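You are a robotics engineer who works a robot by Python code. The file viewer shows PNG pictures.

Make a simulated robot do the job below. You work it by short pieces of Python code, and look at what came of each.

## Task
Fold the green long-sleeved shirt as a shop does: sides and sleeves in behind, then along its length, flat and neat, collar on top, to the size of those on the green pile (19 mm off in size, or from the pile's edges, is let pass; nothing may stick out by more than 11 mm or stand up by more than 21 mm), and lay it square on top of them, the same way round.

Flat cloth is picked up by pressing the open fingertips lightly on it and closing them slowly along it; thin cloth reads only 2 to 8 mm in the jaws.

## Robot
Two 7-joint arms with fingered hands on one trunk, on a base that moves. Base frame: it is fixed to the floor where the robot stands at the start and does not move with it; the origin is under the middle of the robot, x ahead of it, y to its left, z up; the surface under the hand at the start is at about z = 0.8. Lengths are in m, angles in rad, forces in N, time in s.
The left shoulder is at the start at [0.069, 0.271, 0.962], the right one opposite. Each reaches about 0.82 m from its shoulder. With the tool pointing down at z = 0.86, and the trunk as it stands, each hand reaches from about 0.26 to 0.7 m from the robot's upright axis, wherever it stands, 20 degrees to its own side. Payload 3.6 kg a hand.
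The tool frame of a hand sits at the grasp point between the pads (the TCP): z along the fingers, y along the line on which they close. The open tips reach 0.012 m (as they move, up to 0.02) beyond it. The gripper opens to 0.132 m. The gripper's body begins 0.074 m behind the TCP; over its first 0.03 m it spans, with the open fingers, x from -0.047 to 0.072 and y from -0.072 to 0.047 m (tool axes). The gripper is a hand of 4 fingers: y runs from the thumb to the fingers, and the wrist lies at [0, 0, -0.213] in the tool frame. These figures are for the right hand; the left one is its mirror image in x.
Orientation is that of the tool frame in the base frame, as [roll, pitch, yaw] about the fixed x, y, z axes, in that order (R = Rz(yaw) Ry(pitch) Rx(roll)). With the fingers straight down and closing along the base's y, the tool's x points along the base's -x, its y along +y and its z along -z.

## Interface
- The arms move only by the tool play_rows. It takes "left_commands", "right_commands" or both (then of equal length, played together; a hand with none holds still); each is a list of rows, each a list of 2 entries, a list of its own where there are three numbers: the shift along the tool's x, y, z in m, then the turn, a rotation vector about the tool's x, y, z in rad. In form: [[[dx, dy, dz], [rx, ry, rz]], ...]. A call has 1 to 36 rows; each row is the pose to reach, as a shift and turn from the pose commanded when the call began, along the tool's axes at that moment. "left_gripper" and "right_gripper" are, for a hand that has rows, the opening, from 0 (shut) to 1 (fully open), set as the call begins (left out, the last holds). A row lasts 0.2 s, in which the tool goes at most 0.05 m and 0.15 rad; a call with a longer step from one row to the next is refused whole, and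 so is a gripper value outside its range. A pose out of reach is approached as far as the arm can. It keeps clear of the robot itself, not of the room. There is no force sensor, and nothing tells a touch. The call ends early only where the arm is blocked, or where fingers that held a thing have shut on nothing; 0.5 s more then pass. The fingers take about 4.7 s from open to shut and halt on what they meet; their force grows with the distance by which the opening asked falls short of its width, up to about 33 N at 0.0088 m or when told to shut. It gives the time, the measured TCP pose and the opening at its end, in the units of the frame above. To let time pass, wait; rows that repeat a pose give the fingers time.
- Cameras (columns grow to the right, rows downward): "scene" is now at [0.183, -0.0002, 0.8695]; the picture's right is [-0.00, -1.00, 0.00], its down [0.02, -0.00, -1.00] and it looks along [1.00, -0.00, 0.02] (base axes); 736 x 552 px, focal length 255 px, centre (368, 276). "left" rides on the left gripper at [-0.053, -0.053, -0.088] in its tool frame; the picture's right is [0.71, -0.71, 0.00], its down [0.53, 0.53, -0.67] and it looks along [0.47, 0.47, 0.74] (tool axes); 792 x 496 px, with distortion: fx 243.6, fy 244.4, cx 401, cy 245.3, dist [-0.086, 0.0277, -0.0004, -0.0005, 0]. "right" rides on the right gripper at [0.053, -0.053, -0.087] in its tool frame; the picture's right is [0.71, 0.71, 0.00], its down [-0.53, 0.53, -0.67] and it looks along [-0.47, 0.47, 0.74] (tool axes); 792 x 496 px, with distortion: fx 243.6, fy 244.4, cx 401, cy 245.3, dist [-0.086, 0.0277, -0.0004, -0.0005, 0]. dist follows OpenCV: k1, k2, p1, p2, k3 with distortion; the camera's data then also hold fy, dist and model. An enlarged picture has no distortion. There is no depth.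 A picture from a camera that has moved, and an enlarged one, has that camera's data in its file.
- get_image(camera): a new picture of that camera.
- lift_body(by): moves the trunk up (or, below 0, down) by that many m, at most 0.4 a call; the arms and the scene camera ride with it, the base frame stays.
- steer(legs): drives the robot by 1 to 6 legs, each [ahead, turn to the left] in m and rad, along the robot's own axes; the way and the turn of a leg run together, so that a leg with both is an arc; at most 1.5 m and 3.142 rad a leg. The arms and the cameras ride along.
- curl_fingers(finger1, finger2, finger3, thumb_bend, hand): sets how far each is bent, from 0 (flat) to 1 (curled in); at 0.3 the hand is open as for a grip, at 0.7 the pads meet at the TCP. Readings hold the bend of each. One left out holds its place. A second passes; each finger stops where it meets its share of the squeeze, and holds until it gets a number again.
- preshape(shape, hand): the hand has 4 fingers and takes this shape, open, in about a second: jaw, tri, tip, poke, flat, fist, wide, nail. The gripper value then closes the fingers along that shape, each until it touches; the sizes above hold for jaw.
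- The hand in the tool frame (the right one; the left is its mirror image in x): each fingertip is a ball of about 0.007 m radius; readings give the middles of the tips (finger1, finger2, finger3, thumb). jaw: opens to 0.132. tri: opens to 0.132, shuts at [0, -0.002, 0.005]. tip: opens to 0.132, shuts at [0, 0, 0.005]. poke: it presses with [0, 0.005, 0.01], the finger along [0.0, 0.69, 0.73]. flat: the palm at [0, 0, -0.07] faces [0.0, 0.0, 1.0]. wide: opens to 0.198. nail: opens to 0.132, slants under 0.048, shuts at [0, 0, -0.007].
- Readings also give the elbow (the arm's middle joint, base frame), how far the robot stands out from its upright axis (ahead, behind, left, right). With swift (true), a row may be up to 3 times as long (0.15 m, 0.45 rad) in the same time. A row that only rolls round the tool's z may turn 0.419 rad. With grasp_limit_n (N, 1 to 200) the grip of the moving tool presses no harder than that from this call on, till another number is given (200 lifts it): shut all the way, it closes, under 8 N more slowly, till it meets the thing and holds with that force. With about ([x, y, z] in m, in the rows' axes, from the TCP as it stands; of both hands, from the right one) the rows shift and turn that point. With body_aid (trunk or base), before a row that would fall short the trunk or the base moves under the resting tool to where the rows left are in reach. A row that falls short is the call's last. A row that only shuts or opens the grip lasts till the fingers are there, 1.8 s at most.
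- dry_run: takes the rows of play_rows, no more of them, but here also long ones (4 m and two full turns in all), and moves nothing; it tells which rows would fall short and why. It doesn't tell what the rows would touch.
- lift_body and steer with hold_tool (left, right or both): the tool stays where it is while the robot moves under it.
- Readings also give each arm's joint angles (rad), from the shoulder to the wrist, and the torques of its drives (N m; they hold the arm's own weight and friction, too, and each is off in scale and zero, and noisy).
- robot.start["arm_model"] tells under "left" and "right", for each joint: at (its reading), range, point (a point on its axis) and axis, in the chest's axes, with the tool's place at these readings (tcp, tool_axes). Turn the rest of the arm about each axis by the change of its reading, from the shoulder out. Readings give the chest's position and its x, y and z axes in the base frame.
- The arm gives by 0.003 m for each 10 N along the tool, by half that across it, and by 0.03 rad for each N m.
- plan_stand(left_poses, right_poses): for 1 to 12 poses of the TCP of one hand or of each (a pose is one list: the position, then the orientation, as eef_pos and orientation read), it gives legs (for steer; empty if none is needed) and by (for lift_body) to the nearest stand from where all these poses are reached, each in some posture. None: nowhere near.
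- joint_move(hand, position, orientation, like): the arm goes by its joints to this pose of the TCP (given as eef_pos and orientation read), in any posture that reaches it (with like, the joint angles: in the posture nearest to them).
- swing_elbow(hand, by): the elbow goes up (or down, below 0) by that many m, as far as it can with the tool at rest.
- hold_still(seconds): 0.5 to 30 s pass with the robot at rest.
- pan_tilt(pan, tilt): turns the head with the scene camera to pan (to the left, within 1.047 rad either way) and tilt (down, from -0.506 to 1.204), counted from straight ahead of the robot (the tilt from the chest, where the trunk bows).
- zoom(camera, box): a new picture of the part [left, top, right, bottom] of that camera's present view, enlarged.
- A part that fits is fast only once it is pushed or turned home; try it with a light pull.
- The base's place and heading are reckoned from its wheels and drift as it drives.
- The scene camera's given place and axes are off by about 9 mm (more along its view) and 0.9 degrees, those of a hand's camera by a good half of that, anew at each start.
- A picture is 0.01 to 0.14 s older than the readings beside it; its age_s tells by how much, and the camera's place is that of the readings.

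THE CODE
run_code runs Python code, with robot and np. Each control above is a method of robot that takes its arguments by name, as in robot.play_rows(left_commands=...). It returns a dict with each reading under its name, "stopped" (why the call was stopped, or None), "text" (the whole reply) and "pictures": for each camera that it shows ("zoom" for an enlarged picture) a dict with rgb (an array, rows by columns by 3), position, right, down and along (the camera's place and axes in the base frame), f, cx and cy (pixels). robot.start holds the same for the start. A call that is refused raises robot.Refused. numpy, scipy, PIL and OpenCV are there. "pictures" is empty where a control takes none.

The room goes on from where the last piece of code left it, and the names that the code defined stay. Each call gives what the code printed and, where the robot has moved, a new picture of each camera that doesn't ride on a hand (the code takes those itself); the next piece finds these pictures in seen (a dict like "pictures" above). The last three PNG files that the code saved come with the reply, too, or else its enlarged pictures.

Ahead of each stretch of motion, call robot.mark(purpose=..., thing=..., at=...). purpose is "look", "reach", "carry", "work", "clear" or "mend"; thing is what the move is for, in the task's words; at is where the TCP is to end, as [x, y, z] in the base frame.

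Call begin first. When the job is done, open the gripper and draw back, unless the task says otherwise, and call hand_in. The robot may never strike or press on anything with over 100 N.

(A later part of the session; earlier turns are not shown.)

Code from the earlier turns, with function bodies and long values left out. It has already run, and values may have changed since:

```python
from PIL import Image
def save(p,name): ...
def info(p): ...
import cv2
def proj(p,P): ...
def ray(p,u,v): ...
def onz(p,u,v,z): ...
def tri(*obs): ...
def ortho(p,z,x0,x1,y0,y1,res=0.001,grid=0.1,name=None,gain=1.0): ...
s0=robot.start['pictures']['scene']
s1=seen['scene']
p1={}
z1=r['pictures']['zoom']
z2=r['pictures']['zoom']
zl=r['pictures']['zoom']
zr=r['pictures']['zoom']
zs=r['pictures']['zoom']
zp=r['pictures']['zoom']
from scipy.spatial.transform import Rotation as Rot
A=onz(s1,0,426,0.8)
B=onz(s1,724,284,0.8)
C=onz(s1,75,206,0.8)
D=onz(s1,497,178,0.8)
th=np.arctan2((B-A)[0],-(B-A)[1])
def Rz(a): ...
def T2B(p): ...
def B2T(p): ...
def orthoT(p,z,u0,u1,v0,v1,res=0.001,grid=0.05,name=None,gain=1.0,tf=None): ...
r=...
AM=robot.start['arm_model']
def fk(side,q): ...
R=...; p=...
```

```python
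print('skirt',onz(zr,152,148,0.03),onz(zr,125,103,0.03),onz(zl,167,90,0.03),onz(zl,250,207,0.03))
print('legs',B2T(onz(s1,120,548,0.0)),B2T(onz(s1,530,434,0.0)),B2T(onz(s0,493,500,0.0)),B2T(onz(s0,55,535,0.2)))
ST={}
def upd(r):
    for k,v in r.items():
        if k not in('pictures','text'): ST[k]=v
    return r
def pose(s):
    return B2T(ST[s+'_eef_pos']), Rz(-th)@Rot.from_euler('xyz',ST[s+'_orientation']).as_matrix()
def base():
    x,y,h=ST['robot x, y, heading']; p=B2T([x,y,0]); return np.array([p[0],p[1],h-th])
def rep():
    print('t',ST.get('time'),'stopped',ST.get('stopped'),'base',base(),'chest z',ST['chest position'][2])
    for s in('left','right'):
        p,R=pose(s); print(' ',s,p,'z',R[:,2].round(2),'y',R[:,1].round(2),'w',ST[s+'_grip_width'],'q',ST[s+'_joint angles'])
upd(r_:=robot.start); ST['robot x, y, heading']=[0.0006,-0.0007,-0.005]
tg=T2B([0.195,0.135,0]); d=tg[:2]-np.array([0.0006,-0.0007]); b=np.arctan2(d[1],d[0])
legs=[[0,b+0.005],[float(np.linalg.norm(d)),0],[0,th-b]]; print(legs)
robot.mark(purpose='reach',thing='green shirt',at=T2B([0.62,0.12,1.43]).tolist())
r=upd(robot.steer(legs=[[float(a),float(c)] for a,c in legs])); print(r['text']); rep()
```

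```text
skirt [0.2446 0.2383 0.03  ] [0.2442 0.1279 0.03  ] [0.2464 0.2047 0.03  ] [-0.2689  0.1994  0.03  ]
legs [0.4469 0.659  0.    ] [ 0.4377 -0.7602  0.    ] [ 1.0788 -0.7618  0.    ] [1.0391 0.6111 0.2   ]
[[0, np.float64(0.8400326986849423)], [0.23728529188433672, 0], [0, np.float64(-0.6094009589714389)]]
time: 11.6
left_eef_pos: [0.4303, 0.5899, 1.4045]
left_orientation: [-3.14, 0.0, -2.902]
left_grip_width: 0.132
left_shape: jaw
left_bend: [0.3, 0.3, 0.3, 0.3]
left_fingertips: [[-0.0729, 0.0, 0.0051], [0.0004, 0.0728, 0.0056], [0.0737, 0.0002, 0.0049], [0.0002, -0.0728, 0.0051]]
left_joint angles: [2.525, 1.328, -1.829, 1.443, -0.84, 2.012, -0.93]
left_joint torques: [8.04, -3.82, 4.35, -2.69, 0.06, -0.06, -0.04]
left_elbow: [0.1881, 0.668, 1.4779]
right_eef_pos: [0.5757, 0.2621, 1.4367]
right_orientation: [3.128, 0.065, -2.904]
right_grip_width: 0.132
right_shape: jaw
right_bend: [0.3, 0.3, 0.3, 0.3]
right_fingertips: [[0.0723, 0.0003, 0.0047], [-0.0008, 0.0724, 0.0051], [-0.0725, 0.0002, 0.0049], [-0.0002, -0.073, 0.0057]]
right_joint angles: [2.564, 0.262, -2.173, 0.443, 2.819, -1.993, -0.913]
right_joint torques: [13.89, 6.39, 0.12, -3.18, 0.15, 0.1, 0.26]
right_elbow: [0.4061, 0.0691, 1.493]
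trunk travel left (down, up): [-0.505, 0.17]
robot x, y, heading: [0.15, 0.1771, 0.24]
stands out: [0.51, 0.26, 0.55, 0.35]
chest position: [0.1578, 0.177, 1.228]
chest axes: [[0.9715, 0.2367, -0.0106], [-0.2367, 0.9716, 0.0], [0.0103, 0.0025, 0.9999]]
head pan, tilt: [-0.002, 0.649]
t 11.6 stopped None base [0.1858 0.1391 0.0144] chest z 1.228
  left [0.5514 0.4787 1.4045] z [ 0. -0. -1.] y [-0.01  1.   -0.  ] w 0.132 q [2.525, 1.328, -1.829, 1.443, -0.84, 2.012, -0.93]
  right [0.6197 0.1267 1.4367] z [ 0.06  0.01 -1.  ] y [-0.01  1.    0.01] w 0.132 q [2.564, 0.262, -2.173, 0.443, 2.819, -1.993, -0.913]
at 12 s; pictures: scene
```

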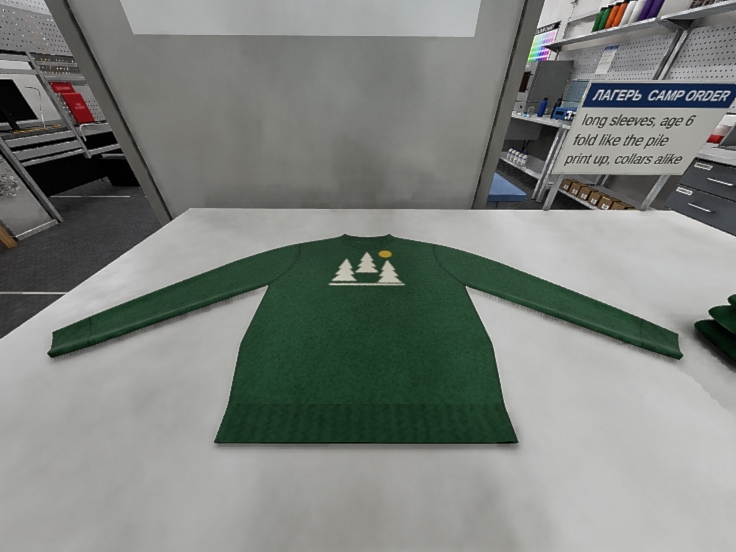

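```python
from scipy.spatial.transform import Slerp, RotationSpline
from scipy.interpolate import PchipInterpolator, CubicSpline
CMD={}
def sync(sides=('left','right')):
    for s in sides: CMD[s]=pose(s)
sync()
R0=np.diag([-1.,1,-1])
def ori(yaw=0,lean=(0,0)):
    """tool down, turned by yaw (deg, about up; 0: tool y along +v); fingers leaning toward (u,v) by |lean| deg"""
    l=np.radians(np.array(lean,float))
    return Rot.from_rotvec([l[1],-l[0],0]).as_matrix()@Rz(np.radians(yaw))@R0
def mkpath(keys,step=0.035,rstep=0.12,n=None,ease=True):
    """keys: {side:[(p,R),...]} same count; returns {side:[(p,R)...]}"""
    K={s:[CMD[s]]+[(np.array(p,float),R) for p,R in k] for s,k in keys.items()}
    m=len(next(iter(K.values()))); seg=np.zeros(m-1)
    for s,k in K.items():
        for i in range(m-1):
            seg[i]=max(seg[i],np.linalg.norm(k[i+1][0]-k[i][0])/step,Rot.from_matrix(k[i][1].T@k[i+1][1]).magnitude()/rstep,1e-3)
    T=np.r_[0,np.cumsum(seg)]
    N=n or max(1,int(np.ceil(T[-1]+(1.5 if ease and T[-1]>2 else 0))))
    while True:
        w=np.ones(N)
        if ease and N>=5: w[0]=0.5; w[-1]=0.35; w[-2]=0.7
        tt=np.cumsum(w)/w.sum()*T[-1]; tt[-1]=T[-1]; out={}; ok=True
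        for s,k in K.items():
            P=PchipInterpolator(T,np.array([a for a,b in k]))(tt)
            Rr=Slerp(T,Rot.from_matrix([b for a,b in k]))(np.clip(tt,0,T[-1])).as_matrix()
            out[s]=list(zip(P,Rr)); prev=k[0]
            for c in out[s]:
                if np.linalg.norm(c[0]-prev[0])>0.049 or Rot.from_matrix(prev[1].T@c[1]).magnitude()>0.147: ok=False
                prev=c
        if ok: return out
        N+=1
def torows(s,path):
    p0,Rc=CMD[s]
    return [[(Rc.T@(p-p0)).tolist(),Rot.from_matrix(Rc.T@R).as_rotvec().tolist()] for p,R in path]
def dry(paths):
    N=len(next(iter(paths.values()))); idx=np.unique(np.linspace(0,N-1,min(N,36)).round().astype(int))
    r=robot.dry_run(**{s+'_commands':torows(s,[p[i] for i in idx]) for s,p in paths.items()}); print('DRY',N,r['text']); return r
def play(paths,grip={},quiet=False,**kw):
    N=len(next(iter(paths.values())))
    for i in range(0,N,36):
        a={s+'_commands':torows(s,p[i:i+36]) for s,p in paths.items()}
        if i==0: a.update({s+'_gripper':float(g) for s,g in grip.items()})
        r=upd(robot.play_rows(**a,**kw))
        extra=[l for l in r['text'].split('\n') if ':' not in l[:32]]
        if extra: print(extra)
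        for s,p in paths.items(): CMD[s]=p[i:i+36][-1]
        if r['stopped']:
            print('STOPPED',r['stopped']); sync(paths.keys()); break
    if not quiet: rep()
    return r
def pics(*cs):
    return [robot.get_image(camera=c)['pictures'][c] for c in cs]
def mark(purpose,thing,p): robot.mark(purpose=purpose,thing=thing,at=T2B(p).tolist())
s2=seen['scene']; l2,r2=pics('left','right')
orthoT(s2,0.803,0.35,1.05,-0.45,0.7,0.001,name='o1.png',gain=1.2)
orthoT(r2,0.803,0.35,1.05,-0.45,0.7,0.001,name='o2.png',gain=1.2)
vc=0.137
P=mkpath({'left':[([0.60,vc+0.36,1.15],ori(-25)),([0.695,vc+0.365,0.90],ori(-45))],'right':[([0.62,vc-0.25,1.15],ori(25)),([0.695,vc-0.365,0.90],ori(45))]},step=0.045)
dry(P)
```

```text
DRY 17 every row is in reach
left fingertips at the last pose, as now bent (base frame): [[0.626, 0.606, 0.897], [0.603, 0.707, 0.897], [0.502, 0.683, 0.897], [0.525, 0.583, 0.897]]
right fingertips at the last pose, as now bent (base frame): [[0.689, -0.128, 0.897], [0.667, -0.029, 0.897], [0.766, -0.006, 0.897], [0.789, -0.106, 0.897]]
at 12 s; pictures: scene, o1.png, o2.png
```

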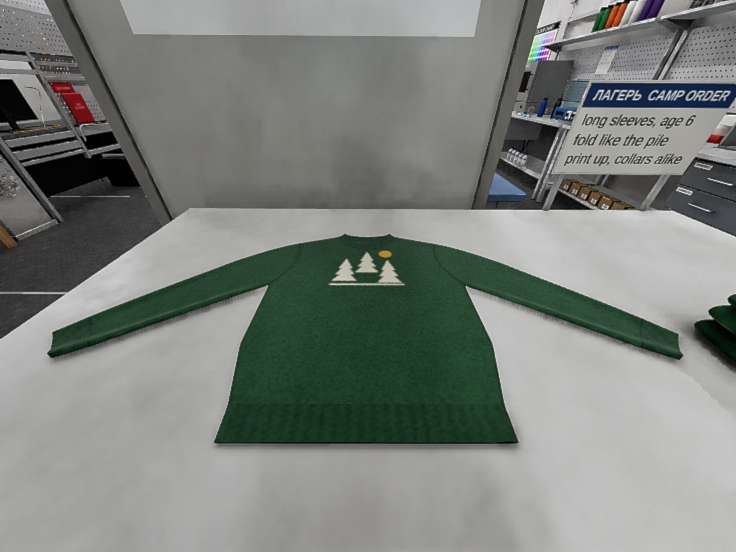

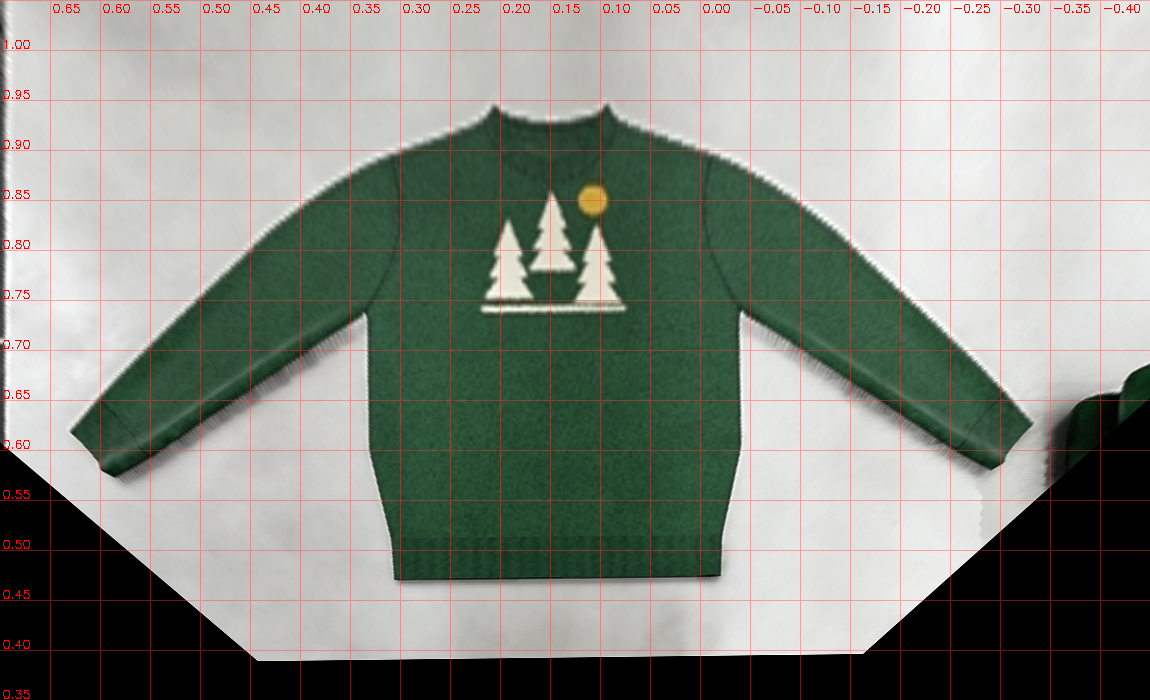

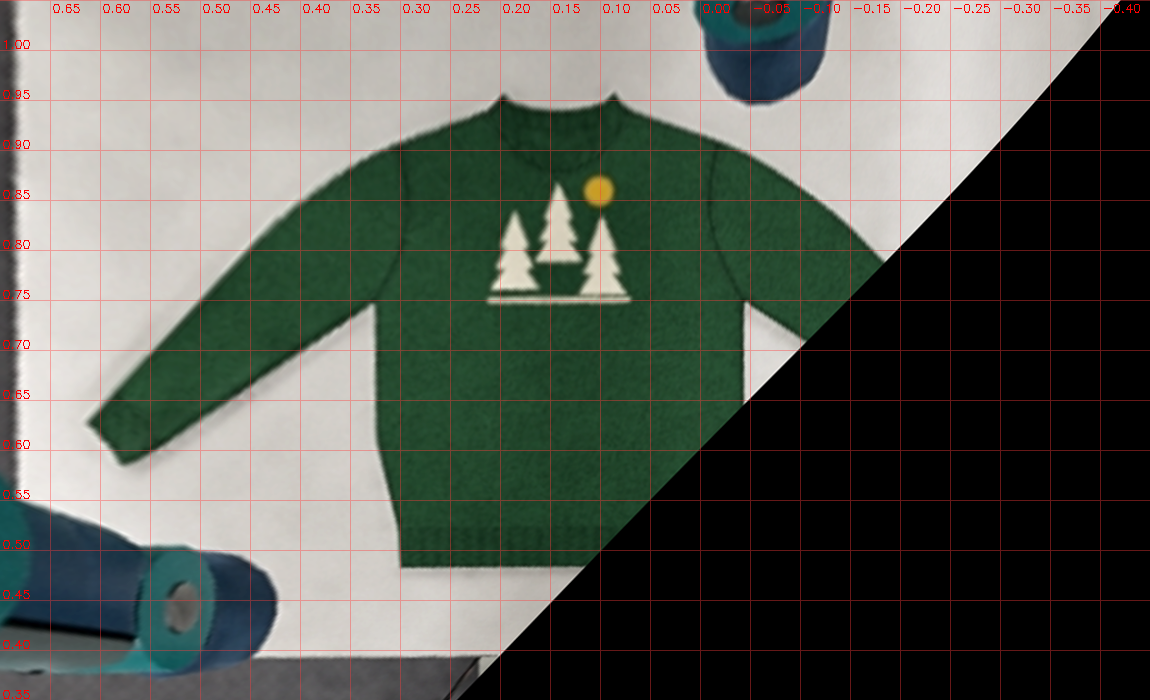

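```python
vc=0.145
gl=np.array([0.695,vc+0.36]); gr=np.array([0.695,vc-0.36])
mark('reach','sleeves of the green shirt',[*gr,0.81])
for s in ('left','right'):
    r=upd(robot.preshape(shape='tip',hand=s)); print(ST[s+'_fingertips'],ST[s+'_bend'])
sync()
P=mkpath({'left':[([0.63,vc+0.35,1.15],ori(-22)),([*gl,0.92],ori(-42)),([*gl,0.86],ori(-42))],'right':[([0.64,vc-0.25,1.15],ori(22)),([*gr,0.92],ori(42)),([*gr,0.86],ori(42))]},step=0.045)
r=play(P,grip={'left':0.38,'right':0.38})
for s in ('left','right'): print(ST[s+'_fingertips'],ST[s+'_bend'],ST[s+'_elbow'])
l3,r3=pics('left','right'); save(l3,'l.png'); save(r3,'r.png'); st3=dict(ST)
```

```text
[[-0.0956, 0.0001, -0.008], [0.0004, 0.0728, 0.0056], [0.0944, -0.0003, -0.0082], [0.0002, -0.0728, 0.0051]] [0.08, 0.3, 0.08, 0.22]
[[0.0958, 0.0002, -0.0089], [-0.0008, 0.0724, 0.0051], [-0.0957, 0.0003, -0.009], [-0.0002, -0.073, 0.0057]] [0.05, 0.3, 0.05, 0.27]
["left joints allow a turn about the tool's z of: [1.222, -5.061]", "right joints allow a turn about the tool's z of: [4.887, -1.222]"]
t 17.9 stopped None base [0.1858 0.1391 0.0144] chest z 1.2276
  left [0.6955 0.5055 0.8624] z [-0.  0. -1.] y [0.67 0.75 0.  ] w 0.0492 q [1.452, 0.969, -1.991, 1.358, -1.276, 0.885, -1.77]
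  right [ 0.6949 -0.2151  0.8623] z [ 0.  0. -1.] y [-0.67  0.74  0.  ] w 0.0505 q [1.548, 0.953, -2.164, 1.417, 1.96, -0.775, -1.742]
[[-0.0922, 0.0009, -0.0065], [0.0003, 0.031, 0.005], [0.0905, -0.0004, -0.0033], [-0.0005, -0.0324, 0.0059]] [0.09, 0.55, 0.11, 0.55] [0.338, 0.689, 1.2531]
[[0.0936, -0.0001, -0.0067], [-0.0001, 0.0323, 0.0053], [-0.0936, 0.0002, -0.007], [0.0003, -0.0315, 0.0049]] [0.07, 0.55, 0.07, 0.54] [0.5558, -0.185, 1.2741]
at 18 s; pictures: scene, l.png, r.png
```

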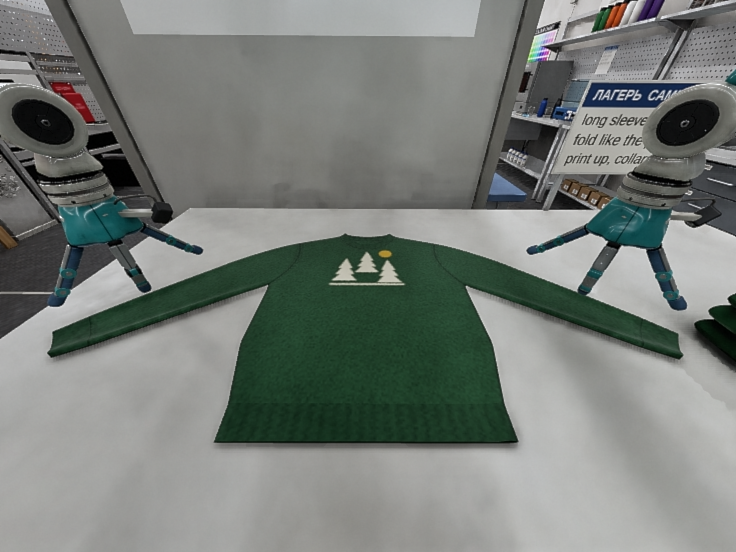

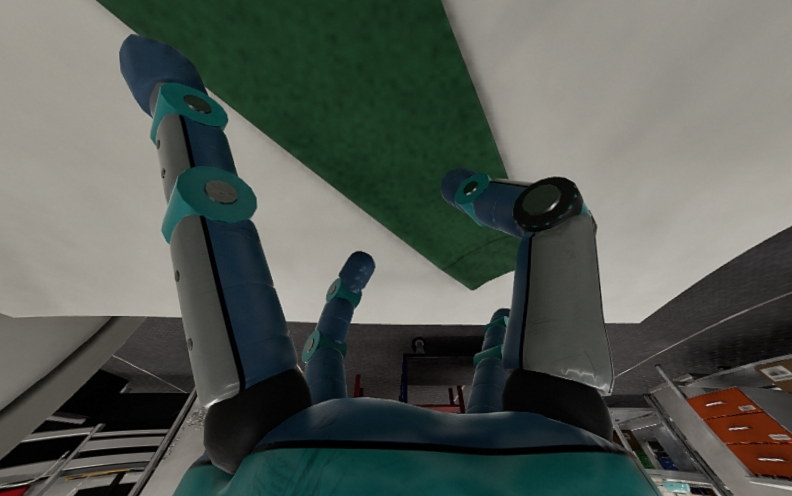

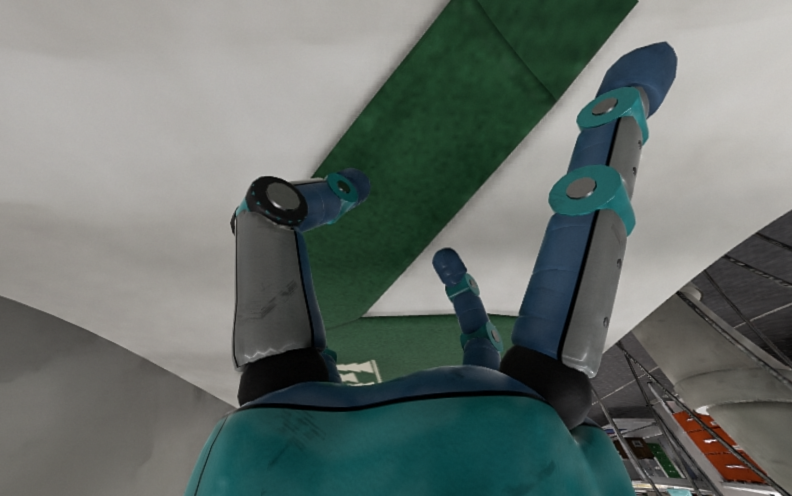

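```python
s3=seen['scene']
def tips(s,st=None):
    st=st or ST
    R=Rot.from_euler('xyz',st[s+'_orientation']).as_matrix()
    return np.array(st[s+'_eef_pos'])+np.array(st[s+'_fingertips'])@R.T
def draw(p,pts,name,scale=1,box=None):
    im=p['rgb'].copy()
    im=cv2.resize(im,None,fx=scale,fy=scale,interpolation=cv2.INTER_CUBIC)
    for P in pts:
        uv=proj(p,P)
        if np.isfinite(uv).all():
            d=np.linalg.norm(P-p['position']); cv2.circle(im,tuple(((uv+0.5)*scale-0.5).round().astype(int).tolist()),max(2,int(0.007*p['f']/d*scale)),(255,0,0),1)
    if box: im=im[box[1]*scale:box[3]*scale,box[0]*scale:box[2]*scale]
    if name: Image.fromarray(im).save(name)
    return im
za=robot.zoom(camera='scene',box=[20,210,240,375])['pictures']['zoom']
zb=robot.zoom(camera='scene',box=[510,210,730,375])['pictures']['zoom']
Image.fromarray(np.hstack([draw(za,tips('left'),None),draw(zb,tips('right'),None)])).save('a.png')
Image.fromarray(np.hstack([draw(l3,tips('left'),None),draw(r3,tips('right'),None)])).save('b.png')
print(tri((l3,474,290),(s3,53,332)),tri((r3,362,316),(s3,465,286)))
Image.fromarray(np.hstack([orthoT(l3,0.806,0.55,0.85,0.35,0.70,0.0005),orthoT(r3,0.806,0.55,0.85,-0.38,-0.03,0.0005)])).save('c.png')
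```

```text
(array([0.4607, 0.743 , 0.8036]), [0.0029, 0.0029]) (array([0.7402, 0.1246, 0.7949]), [0.0018, 0.0018])
at 18 s; pictures: a.png, b.png, c.png
```

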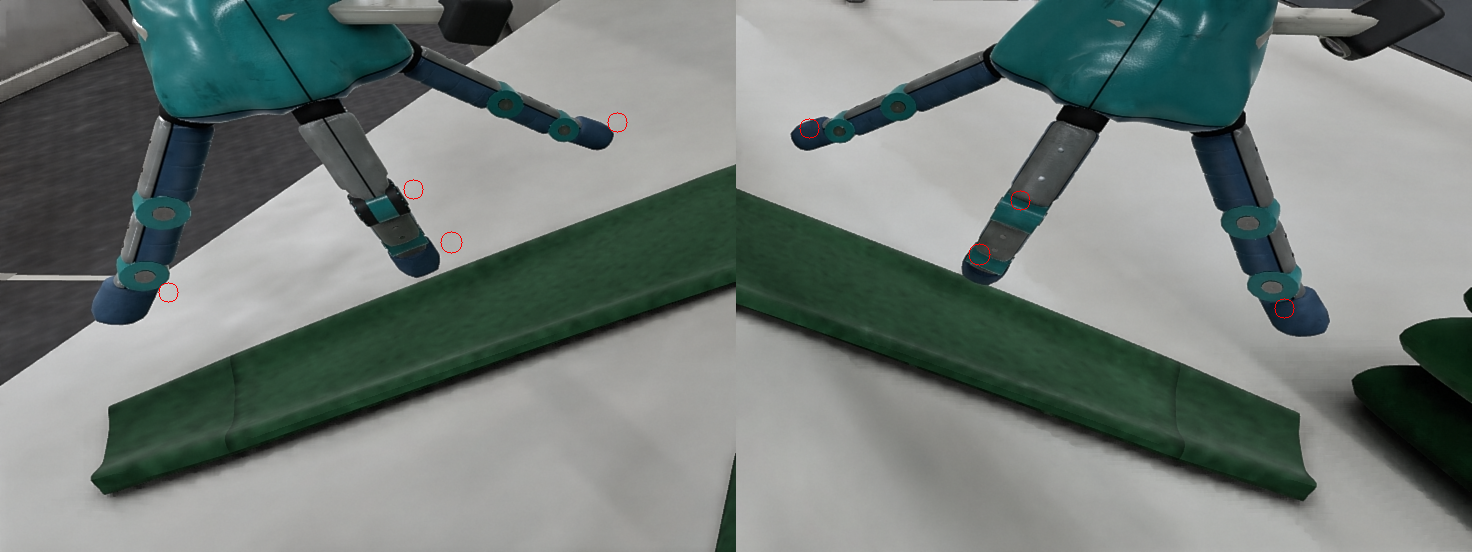

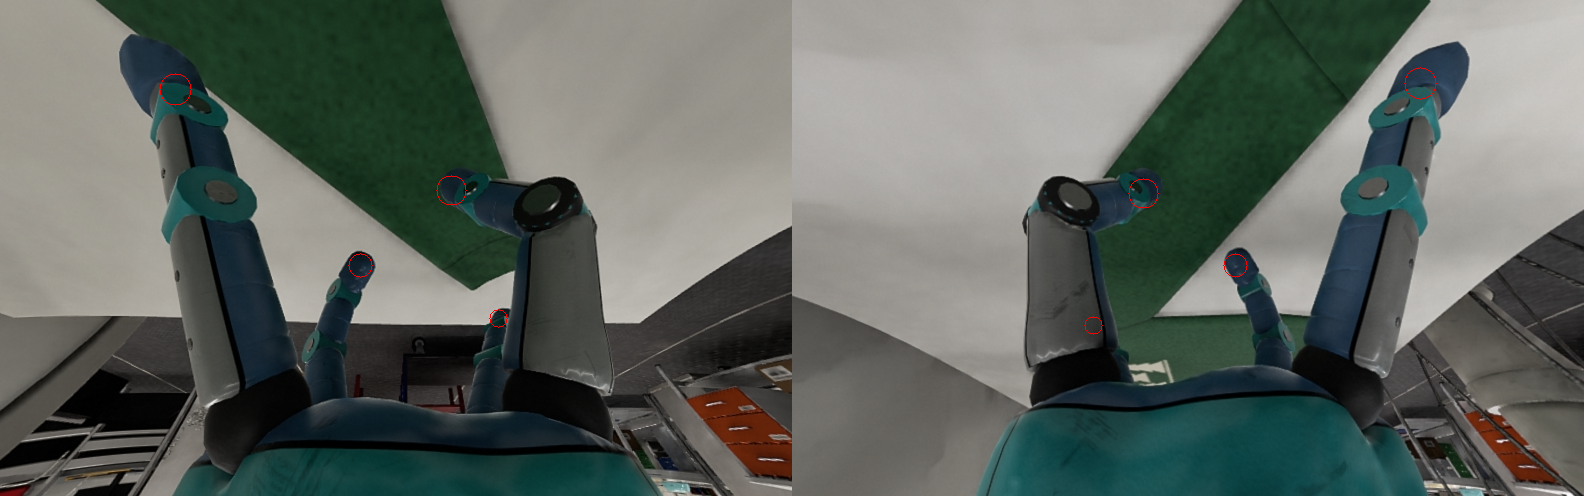

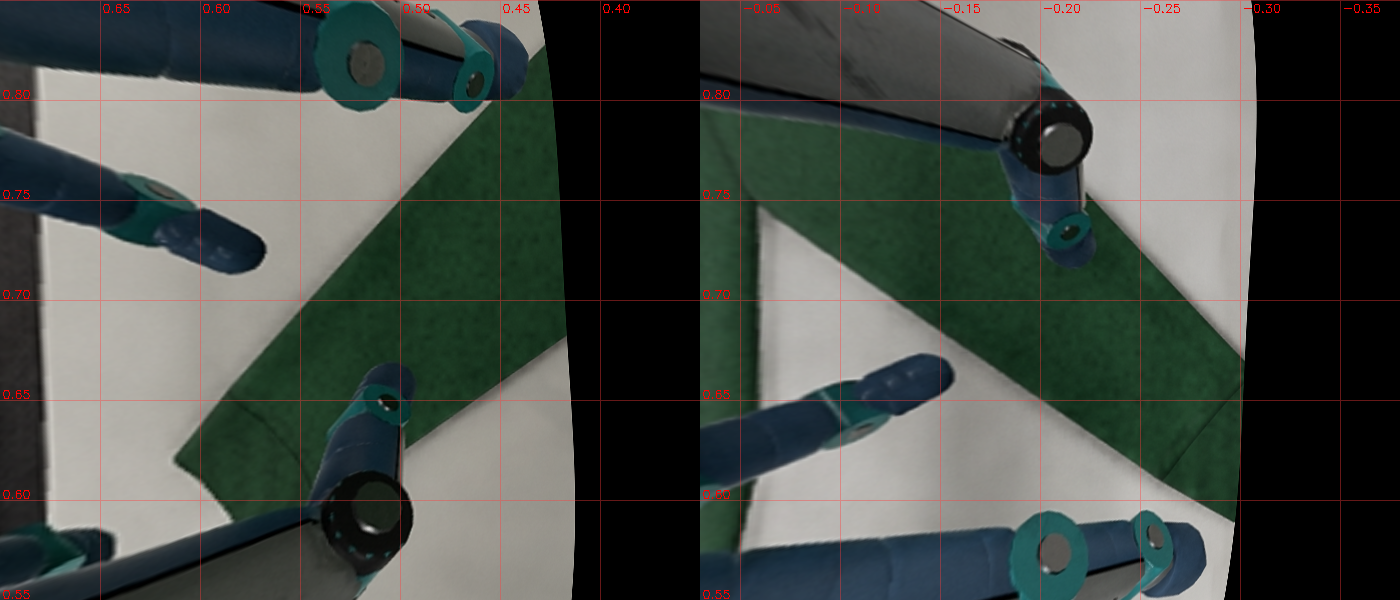

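```python
from scipy.optimize import least_squares
F=dict(hemL=(0.471,0.306),hemR=(0.475,-0.020),pitL=(0.739,0.335),pitR=(0.740,-0.040),colL=(0.943,0.206),colR=(0.945,0.093),sun=(0.85,0.107),barL=(0.742,0.218),barR=(0.742,0.076),cuffL=(0.618,0.629),cuffR=(0.626,-0.332))
def patch(p,c,h,z=0.803):
    im=orthoT(p,z,c[0]-h-1e-6,c[0]+h,c[1]-h-1e-6,c[1]+h,0.0005,grid=0).astype(np.float32)
    return im
def feat(im):
    s=im.sum(-1)+1; g=(im[...,1]-(im[...,0]+im[...,2])/2)/s
    return cv2.GaussianBlur(im[...,0].copy(),(0,0),2)
zc=robot.zoom(camera='scene',box=[200,205,530,452])['pictures']['zoom']
IM=[('scene',0,s1),('scene',0,zs),('scene',1,s2),('scene',1,zc),('left',0,p0left),('right',0,p0right),('left',0,p1['left']),('right',0,p1['right']),('left',1,l2),('right',1,r2),('left',1,l3),('right',1,r3)]
OBS=[]
for k,(cam,stn,p) in enumerate(IM):
    got=[]
    for nm,c in F.items():
        t=feat(patch(s2,c,0.02)); im=patch(p,c,0.05)
        cc=cv2.matchTemplate(feat(im),t,cv2.TM_CCOEFF_NORMED); _,mx,_,(x,y)=cv2.minMaxLoc(cc)
        sub=im[y:y+t.shape[0],x:x+t.shape[1]]
        if mx>0.93 and (sub.sum(-1)>0).all() and 0<x<120 and 0<y<120:
            P=T2B([c[0]-(y-60)*0.0005,c[1]-(x-60)*0.0005,0.803]); uv=proj(p,P); OBS.append((k,nm,uv)); got.append((nm,round(mx,2),(60-y)/2,(60-x)/2))
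    print(k,cam,got)
```

```text
0 scene [('hemL', 0.99, 10.5, -1.0), ('hemR', 0.99, 6.5, -1.0), ('pitL', 0.99, 12.0, -4.0), ('pitR', 0.99, 5.5, -6.0), ('colL', 0.99, 9.5, -8.0), ('colR', 0.99, 7.0, -8.5), ('sun', 0.99, 8.5, -6.5), ('barL', 0.98, 10.5, -4.0), ('barR', 0.98, 8.0, -5.0), ('cuffR', 0.97, 2.0, -2.5)]
1 scene [('hemL', 0.99, 9.5, -1.5), ('pitL', 0.94, 8.5, -5.5), ('pitR', 0.98, 2.0, -6.5), ('colL', 0.99, 7.5, -9.5), ('colR', 0.99, 5.5, -9.5), ('sun', 1.0, 6.5, -7.0), ('barL', 1.0, 9.0, -5.0), ('barR', 1.0, 6.5, -5.5), ('cuffR', 0.96, 0.5, -3.5)]
2 scene [('hemL', 1.0, 0.0, 0.0), ('hemR', 1.0, 0.0, 0.0), ('pitL', 1.0, 0.0, 0.0), ('pitR', 1.0, 0.0, 0.0), ('colL', 1.0, 0.0, 0.0), ('colR', 1.0, 0.0, 0.0), ('sun', 1.0, 0.0, 0.0), ('barL', 1.0, 0.0, 0.0), ('barR', 1.0, 0.0, 0.0), ('cuffL', 1.0, 0.0, 0.0), ('cuffR', 1.0, 0.0, 0.0)]
3 scene [('pitL', 0.96, -8.0, -0.5), ('pitR', 0.96, -6.5, -0.5), ('colL', 0.99, -1.0, -1.0), ('colR', 0.99, -1.0, -0.5), ('sun', 1.0, -1.5, -0.5), ('barL', 0.99, -1.0, -0.5), ('barR', 1.0, -1.0, 0.0)]
4 left [('hemL', 1.0, 19.0, -15.5)]
5 right [('hemR', 0.99, 14.5, -9.0), ('pitR', 0.99, 9.5, -17.0), ('colL', 0.99, 14.5, -23.5), ('colR', 0.99, 13.5, -23.0), ('sun', 0.99, 11.5, -19.0), ('barL', 0.98, 13.5, -18.5), ('barR', 1.0, 11.5, -17.0)]
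6 left [('hemL', 1.0, 21.0, -17.5), ('cuffL', 0.99, 16.5, -26.0)]
7 right [('hemL', 0.99, 22.0, -14.5), ('hemR', 0.99, 17.5, -8.5), ('pitL', 0.97, 18.5, -18.5), ('pitR', 0.98, 14.0, -16.0), ('colL', 0.99, 19.0, -21.0), ('colR', 0.99, 18.5, -21.5), ('sun', 0.99, 15.0, -18.5), ('barL', 0.97, 16.0, -17.0), ('barR', 0.99, 14.0, -16.0), ('cuffR', 0.96, 9.0, -9.0)]
8 left [('hemL', 0.99, 16.5, -14.0), ('cuffL', 0.99, 9.0, -20.5)]
9 right [('hemL', 0.99, 14.0, -6.0), ('pitL', 0.99, 10.0, -7.5), ('pitR', 0.99, 9.0, -5.0), ('colL', 0.99, 12.0, -8.0), ('colR', 0.99, 12.5, -7.5), ('sun', 1.0, 9.0, -6.0), ('barL', 0.99, 8.5, -6.0), ('barR', 1.0, 8.5, -5.0), ('cuffL', 0.99, 8.5, -16.5)]
10 left [('cuffL', 0.99, 1.5, -13.0)]
11 right [('pitR', 0.96, 8.0, -16.0), ('barR', 1.0, 10.0, -12.5)]
at 18 s; pictures: 035_zoom.png
```

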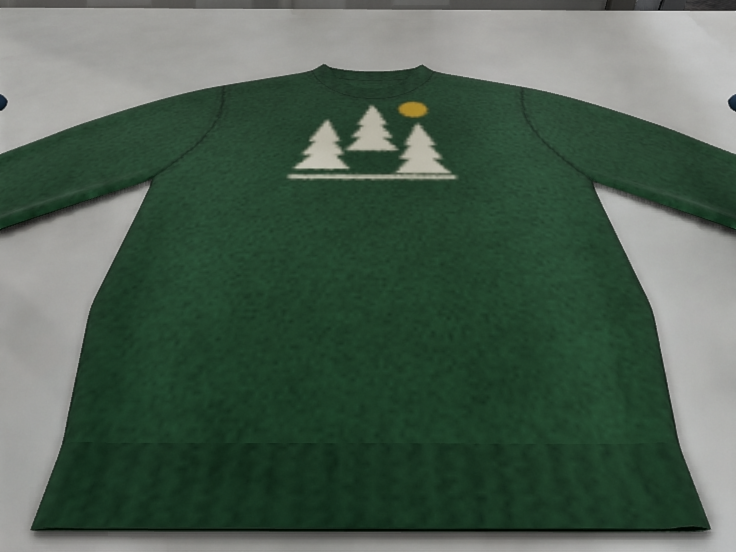

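```python
CAL={c:np.zeros(6) for c in('scene','left','right')}
def corr(p,x,od=None):
    M=np.array([p['right'],p['down'],p['along']]).T
    U,_,Vt=np.linalg.svd(M); M=U@Vt
    q=dict(p); pos=np.array(p['position'])+M@x[3:]; M=M@Rot.from_rotvec(x[:3]).as_matrix()
    if od is not None:
        c=np.array([0.15,0.177,0]); pos=Rz(od[2])@(pos-c)+c+np.array([od[0],od[1],0]); M=Rz(od[2])@M
    q['position']=pos; q['right'],q['down'],q['along']=M.T; return q
names=list(F)
tl,tr_=tips('left',st3),tips('right',st3)
Rl=Rot.from_euler('xyz',st3['left_orientation']).as_matrix(); Rr=Rot.from_euler('xyz',st3['right_orientation']).as_matrix()
def res(x,show=False):
    C={'scene':x[0:6],'left':x[6:12],'right':x[12:18]}; od=x[18:21]; zc_=x[21]; ex=x[22:24]; X=x[24:].reshape(-1,3); out=[]
    for k,nm,uv in OBS:
        cam,stn,p=IM[k]
        if k in (1,3) and nm.startswith('pit'): continue
        q=corr(p,C[cam],od if stn==0 else None)
        e=(proj(q,X[names.index(nm)])-uv)*250/p['f']/0.8; out+=list(e)
    n0=len(out)
    def side(t,R,i): return t[i]+R@np.array([ex[0]*(-1 if (i==0)==(t is tl) else 1),0,ex[1]])
    for p,P,uv in [(za,tl[3],(418,259)),(zb,tr_[1],(250,266)),(za,side(tl,Rl,0),(598,135)),(za,side(tl,Rl,2),(114,302)),(zb,side(tr_,Rr,2),(72,135)),(zb,side(tr_,Rr,0),(572,315))]:
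        out+=list((proj(corr(p,C['scene']),P)-uv)*250/p['f']/1.2)
    for p,c,P,uv in [(l3,'left',tl[3],(458,187)),(l3,'left',tl[1],(360,263)),(l3,'left',side(tl,Rl,0),(150,62)),(r3,'right',tr_[3],(355,186)),(r3,'right',tr_[1],(446,260)),(r3,'right',side(tr_,Rr,0),(648,68))]:
        out+=list((proj(corr(p,C[c]),P)-uv)/4)
    if show: print(np.std(out[:n0]),np.round(out[n0:],1))
    out+=list(x[0:3]/0.01)+list(x[3:6]/0.007)
    for j in(6,12): out+=list(x[j:j+3]/0.006)+list(x[j+3:j+6]/0.004)
    out+=list(od/np.array([0.01,0.01,0.015]))+list((X[:,2]-zc_)/0.0015)+list(ex/0.008)
    return np.array(out)
x0=np.r_[np.zeros(21),0.803,0,0,np.concatenate([T2B([*F[n],0.803]) for n in names])]
S=least_squares(res,x0,loss='soft_l1'); x=S.x; res(x,True)
cov=np.linalg.inv(S.jac.T@S.jac)
print(x[:18].reshape(3,6),x[18:24],'sd z',np.sqrt(cov[21,21]))
for n,P in zip(names,x[24:].reshape(-1,3)): print(n,B2T(P))
CAL={'scene':x[0:6],'left':x[6:12],'right':x[12:18]}; OD0=x[18:21]
```

```text
0.34009512801962355 [ 0.5 -1.3  0.2  0.  -0.1 -2.3 -0.2  0.9 -0.  -0.6  0.5  1.9  0.4 -0.6  0.8  0.2 -0.4  1.2  0.3 -0.2 -0.1 -0.3 -1.3  0.3]
[[ 0.0047  0.0036 -0.0006  0.0031 -0.0032  0.0104]
 [-0.0044 -0.0066  0.0034 -0.0017  0.0005  0.0055]
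 [ 0.0029  0.0055 -0.0022 -0.0024  0.0039 -0.0011]] [-0.0067  0.0007  0.0112  0.802   0.0021 -0.0016] sd z 0.0015868004847113036
hemL [0.4827 0.3012 0.8011]
hemR [ 0.4859 -0.0229  0.8023]
pitL [0.7491 0.329  0.8022]
pitR [ 0.7511 -0.0455  0.8009]
colL [0.9559 0.2    0.8014]
colR [0.9592 0.0868 0.8011]
sun [0.8603 0.1017 0.802 ]
barL [0.7514 0.2126 0.8024]
barR [0.7524 0.0713 0.8021]
cuffL [0.6252 0.615  0.8045]
cuffR [ 0.6356 -0.3348  0.8025]
at 18 s; pictures: none, as the robot has not moved
```

```python
def cal(p,c): return corr(p,CAL[c])
def shot(c): return cal(robot.get_image(camera=c)['pictures'][c],c)
def zoom(c,box): return cal(robot.zoom(camera=c,box=[int(b) for b in box])['pictures']['zoom'],c)
def zat(P,c='scene',half=60):
    p=shot(c); u,v=proj(p,T2B(P)); H,W=p['rgb'].shape[:2]; hh=half*H/W
    u=np.clip(u,half,W-half); v=np.clip(v,hh,H-hh)
    return zoom(c,[u-half,v-hh,u+half,v+hh])
def feel():
    for s in('left','right'):
        p,R=pose(s); f=np.array(ST[s+'_fingertips'])
        print(' ',s,'cmd',CMD[s][0],'err',((p-CMD[s][0])*1000).round(1),'tips',(f[[1,3],1:]*1000).round(1).tolist(),'w',ST[s+'_grip_width'],'tq',ST[s+'_joint torques'][:4])
gl=np.array([0.694,0.512]); gr=np.array([0.703,-0.222])
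feel()
play(mkpath({'left':[([*gl,0.817],ori(-42))],'right':[([*gr,0.817],ori(42))]},n=4),quiet=True); feel()
play(mkpath({'left':[([*gl,0.812],ori(-42))],'right':[([*gr,0.812],ori(42))]},n=2),quiet=True); feel()
a=zat([*gl,0.81]); b=zat([*gr,0.81]); Image.fromarray(np.hstack([a['rgb'],b['rgb']])).save('a.png')
Image.fromarray(np.hstack([shot('left')['rgb'],shot('right')['rgb']])).save('b.png')
```

```text
left cmd [0.695 0.505 0.86 ] err [0.5 0.5 2.4] tips [[31.0, 5.0], [-32.4, 5.9]] w 0.0492 tq [13.86, 5.42, 4.53, -1.46]
  right cmd [ 0.695 -0.215  0.86 ] err [-0.1 -0.1  2.3] tips [[32.3, 5.3], [-31.5, 4.9]] w 0.0505 tq [17.99, 3.77, 2.66, -1.77]
["left joints allow a turn about the tool's z of: [1.222, -5.061]", "right joints allow a turn about the tool's z of: [5.061, -1.222]"]
  left cmd [0.694 0.512 0.817] err [-0.1  0.2  1.7] tips [[31.0, 5.0], [-32.4, 5.9]] w 0.0492 tq [14.07, 5.26, 4.1, -1.0]
  right cmd [ 0.703 -0.222  0.817] err [-0.7 -0.1  1.4] tips [[32.3, 5.3], [-31.5, 4.9]] w 0.0505 tq [18.67, 4.5, 2.64, -1.52]
["left joints allow a turn about the tool's z of: [1.222, -5.061]", "right joints allow a turn about the tool's z of: [5.061, -1.222]"]
  left cmd [0.694 0.512 0.812] err [ 0.1 -0.1  3.8] tips [[31.0, 5.0], [-30.6, 5.8]] w 0.0495 tq [12.04, 5.21, 3.7, -1.52]
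  right cmd [ 0.703 -0.222  0.812] err [-0.9 -0.3  2. ] tips [[32.3, 5.3], [-31.5, 4.9]] w 0.0505 tq [18.44, 4.54, 2.54, -1.51]
at 20 s; pictures: scene, a.png, b.png
```

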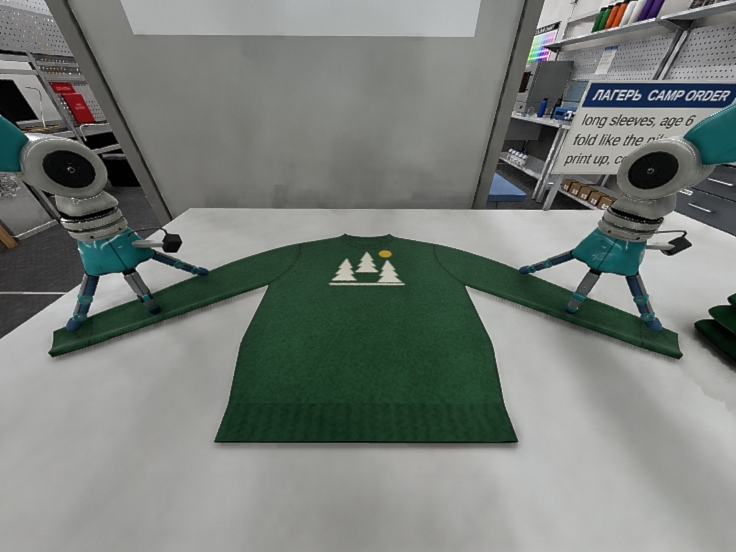

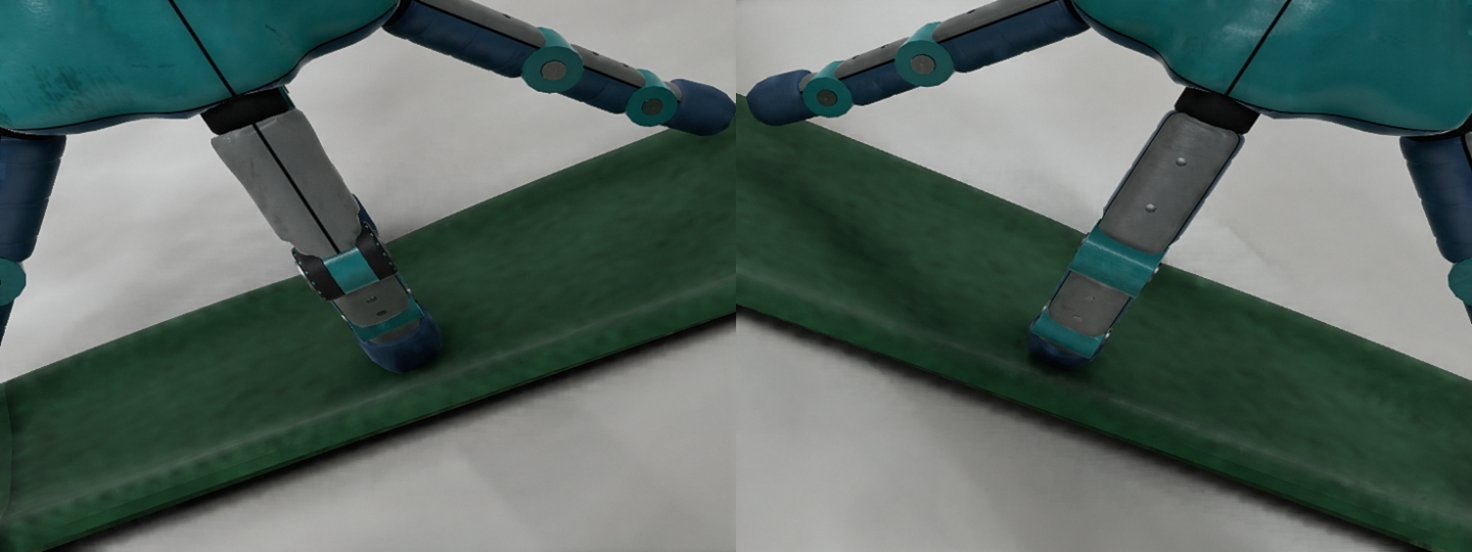

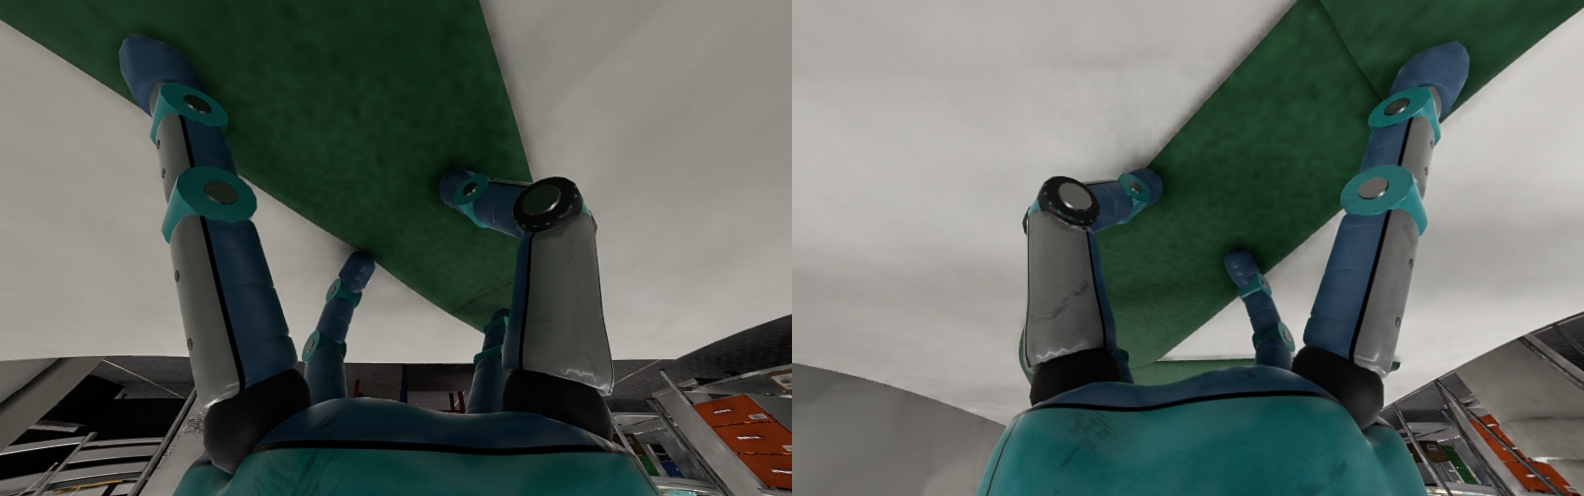

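```python
play(mkpath({'left':[([*gl,0.8115],ori(-42))],'right':[([*gr,0.809],ori(42))]},n=1),quiet=True); feel()
def hold(n,sides=('left','right')): return {s:[CMD[s]]*n for s in sides}
play(hold(3),grip={'left':0,'right':0},quiet=True); feel(); print(ST['time'])
def look2():
    a=zat(pose('left')[0]); b=zat(pose('right')[0]); Image.fromarray(np.hstack([a['rgb'],b['rgb']])).save('a.png')
    Image.fromarray(np.hstack([shot('left')['rgb'],shot('right')['rgb']])).save('b.png')
look2()
```

```text
["left joints allow a turn about the tool's z of: [1.222, -5.061]", "right joints allow a turn about the tool's z of: [5.061, -1.222]"]
  left cmd [0.694  0.512  0.8115] err [0.1 0.2 4. ] tips [[31.0, 5.0], [-31.5, 5.3]] w 0.0512 tq [12.26, 4.47, 3.71, -1.09]
  right cmd [ 0.703 -0.222  0.809] err [-1.   0.2  3. ] tips [[31.3, 5.0], [-31.5, 4.9]] w 0.0508 tq [16.65, 4.02, 2.39, -1.79]
["left joints allow a turn about the tool's z of: [1.222, -5.061]", "right joints allow a turn about the tool's z of: [5.061, -1.222]"]
  left cmd [0.694  0.512  0.8115] err [ 0.1 -0.2  5.6] tips [[7.3, 7.4], [-6.5, 4.4]] w 0.0 tq [11.5, 4.79, 2.91, -1.17]
  right cmd [ 0.703 -0.222  0.809] err [-0.9  0.3  3.9] tips [[10.2, 7.1], [-3.9, 6.2]] w 0.0 tq [15.95, 4.23, 1.73, -1.39]
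24.2
at 24 s; pictures: scene, a.png, b.png
```

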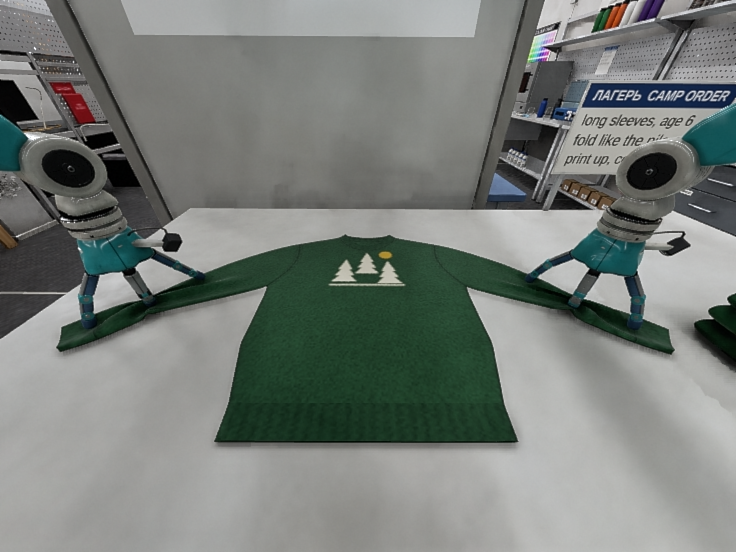

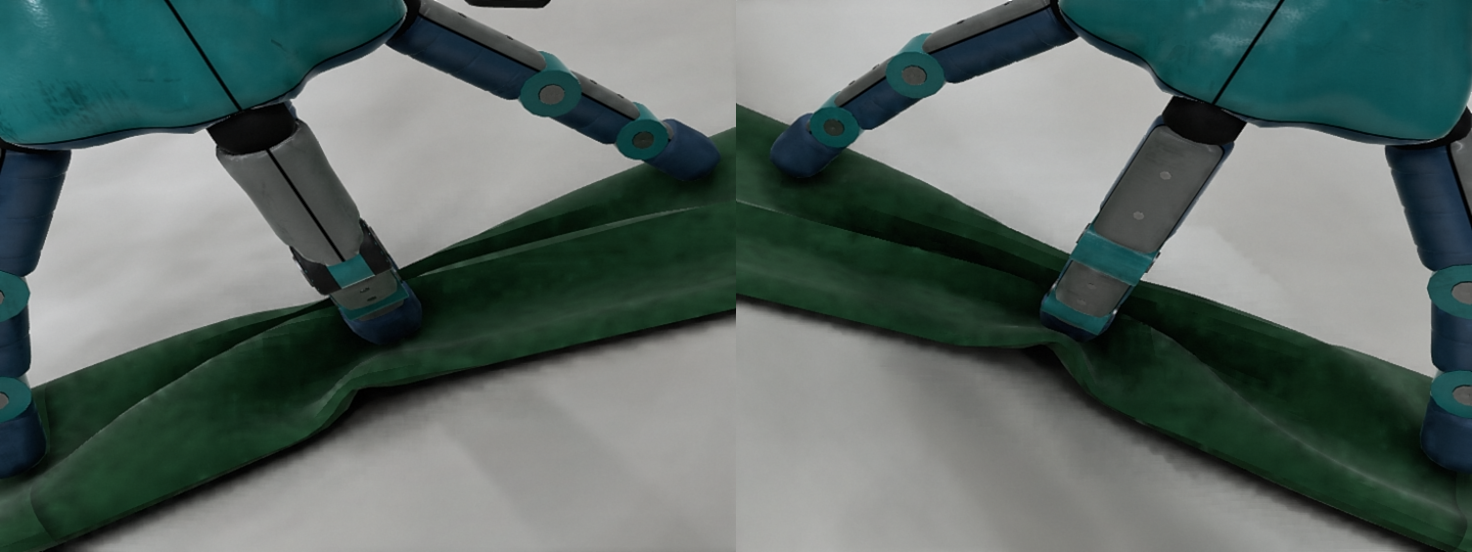

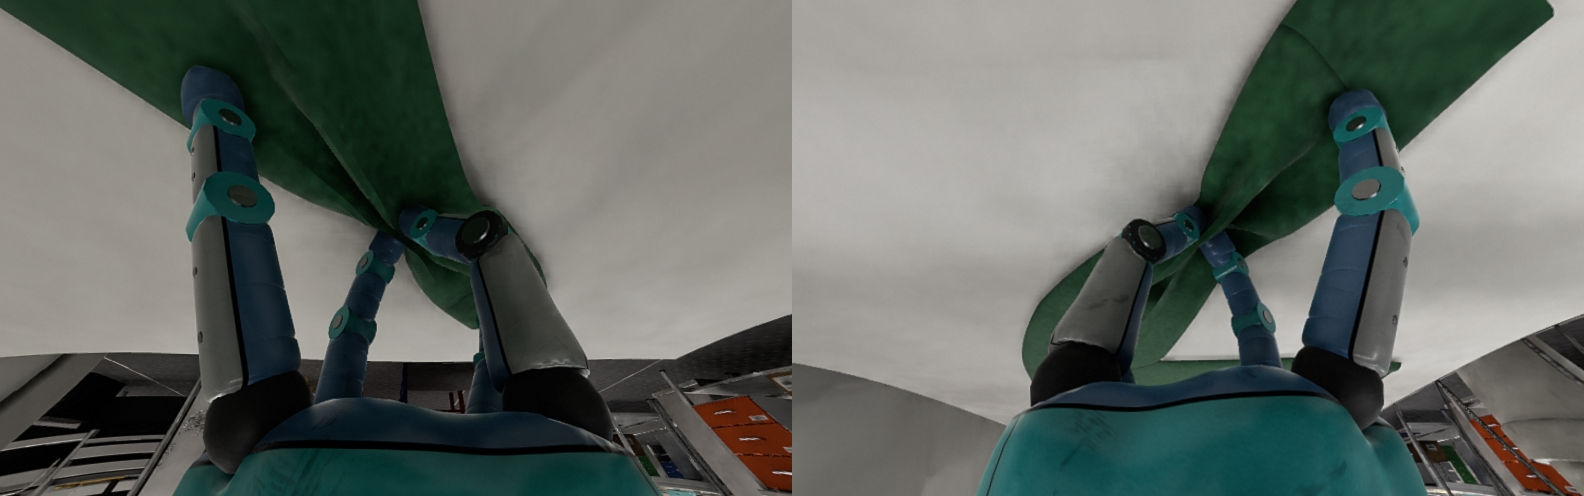

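```python
print(ST['left_fingertips'],ST['right_fingertips'],ST['left_bend'])
def play(paths,grip={},quiet=False,**kw):
    N=len(next(iter(paths.values())))
    for i in range(0,N,36):
        a={s+'_commands':torows(s,p[i:i+36]) for s,p in paths.items()}
        if i==0: a.update({s+'_gripper':float(g) for s,g in grip.items()})
        r=upd(robot.play_rows(**a,**kw))
        extra=[l for l in r['text'].split('\n') if ':' not in l[:32] and 'joints allow' not in l]
        if extra: print(extra)
        for s,p in paths.items(): CMD[s]=p[i:i+36][-1]
        if r['stopped']:
            print('STOPPED',r['stopped']); sync(paths.keys()); break
    if not quiet: rep()
    return r
mark('carry','green shirt',[0.53,-0.235,0.83])
P=mkpath({'left':[([0.685,0.515,0.83],ori(-42)),([0.53,0.525,0.83],ori(-42))],'right':[([0.693,-0.225,0.828],ori(42)),([0.535,-0.24,0.828],ori(42))]},step=0.022)
dry(P); play(P); look2()
orthoT(shot('scene'),0.803,0.35,1.05,-0.45,0.7,0.001,name='o1.png',gain=1.2)
```

```text
[[-0.0832, -0.0007, 0.001], [-0.0001, 0.0073, 0.0074], [0.0762, 0.0005, 0.0032], [0.0001, -0.0065, 0.0044]] [[0.08, 0.0002, 0.002], [0.0007, 0.0102, 0.0071], [-0.08, -0.0004, 0.0026], [-0.0003, -0.0039, 0.0062]] [0.19, 0.69, 0.26, 0.69]
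DRY 10 every row is in reach
left fingertips at the last pose, as now bent (base frame): [[0.472, 0.59, 0.831], [0.402, 0.637, 0.825], [0.333, 0.667, 0.827], [0.396, 0.624, 0.826]]
right fingertips at the last pose, as now bent (base frame): [[0.53, -0.177, 0.826], [0.566, -0.109, 0.823], [0.618, -0.052, 0.826], [0.577, -0.117, 0.823]]
t 27.0 stopped None base [0.1857 0.1391 0.0144] chest z 1.224
  left [0.5299 0.525  0.8323] z [ 0. -0. -1.] y [ 0.67  0.74 -0.  ] w 0.0 q [1.428, 1.288, -2.161, 1.995, -1.824, 0.702, -1.265]
  right [ 0.5338 -0.24    0.8297] z [-0.    0.01 -1.  ] y [-0.67  0.74  0.01] w 0.0 q [1.436, 1.285, -2.187, 2.011, 1.295, -0.684, -1.211]
at 27 s; pictures: scene, a.png, b.png, o1.png
```

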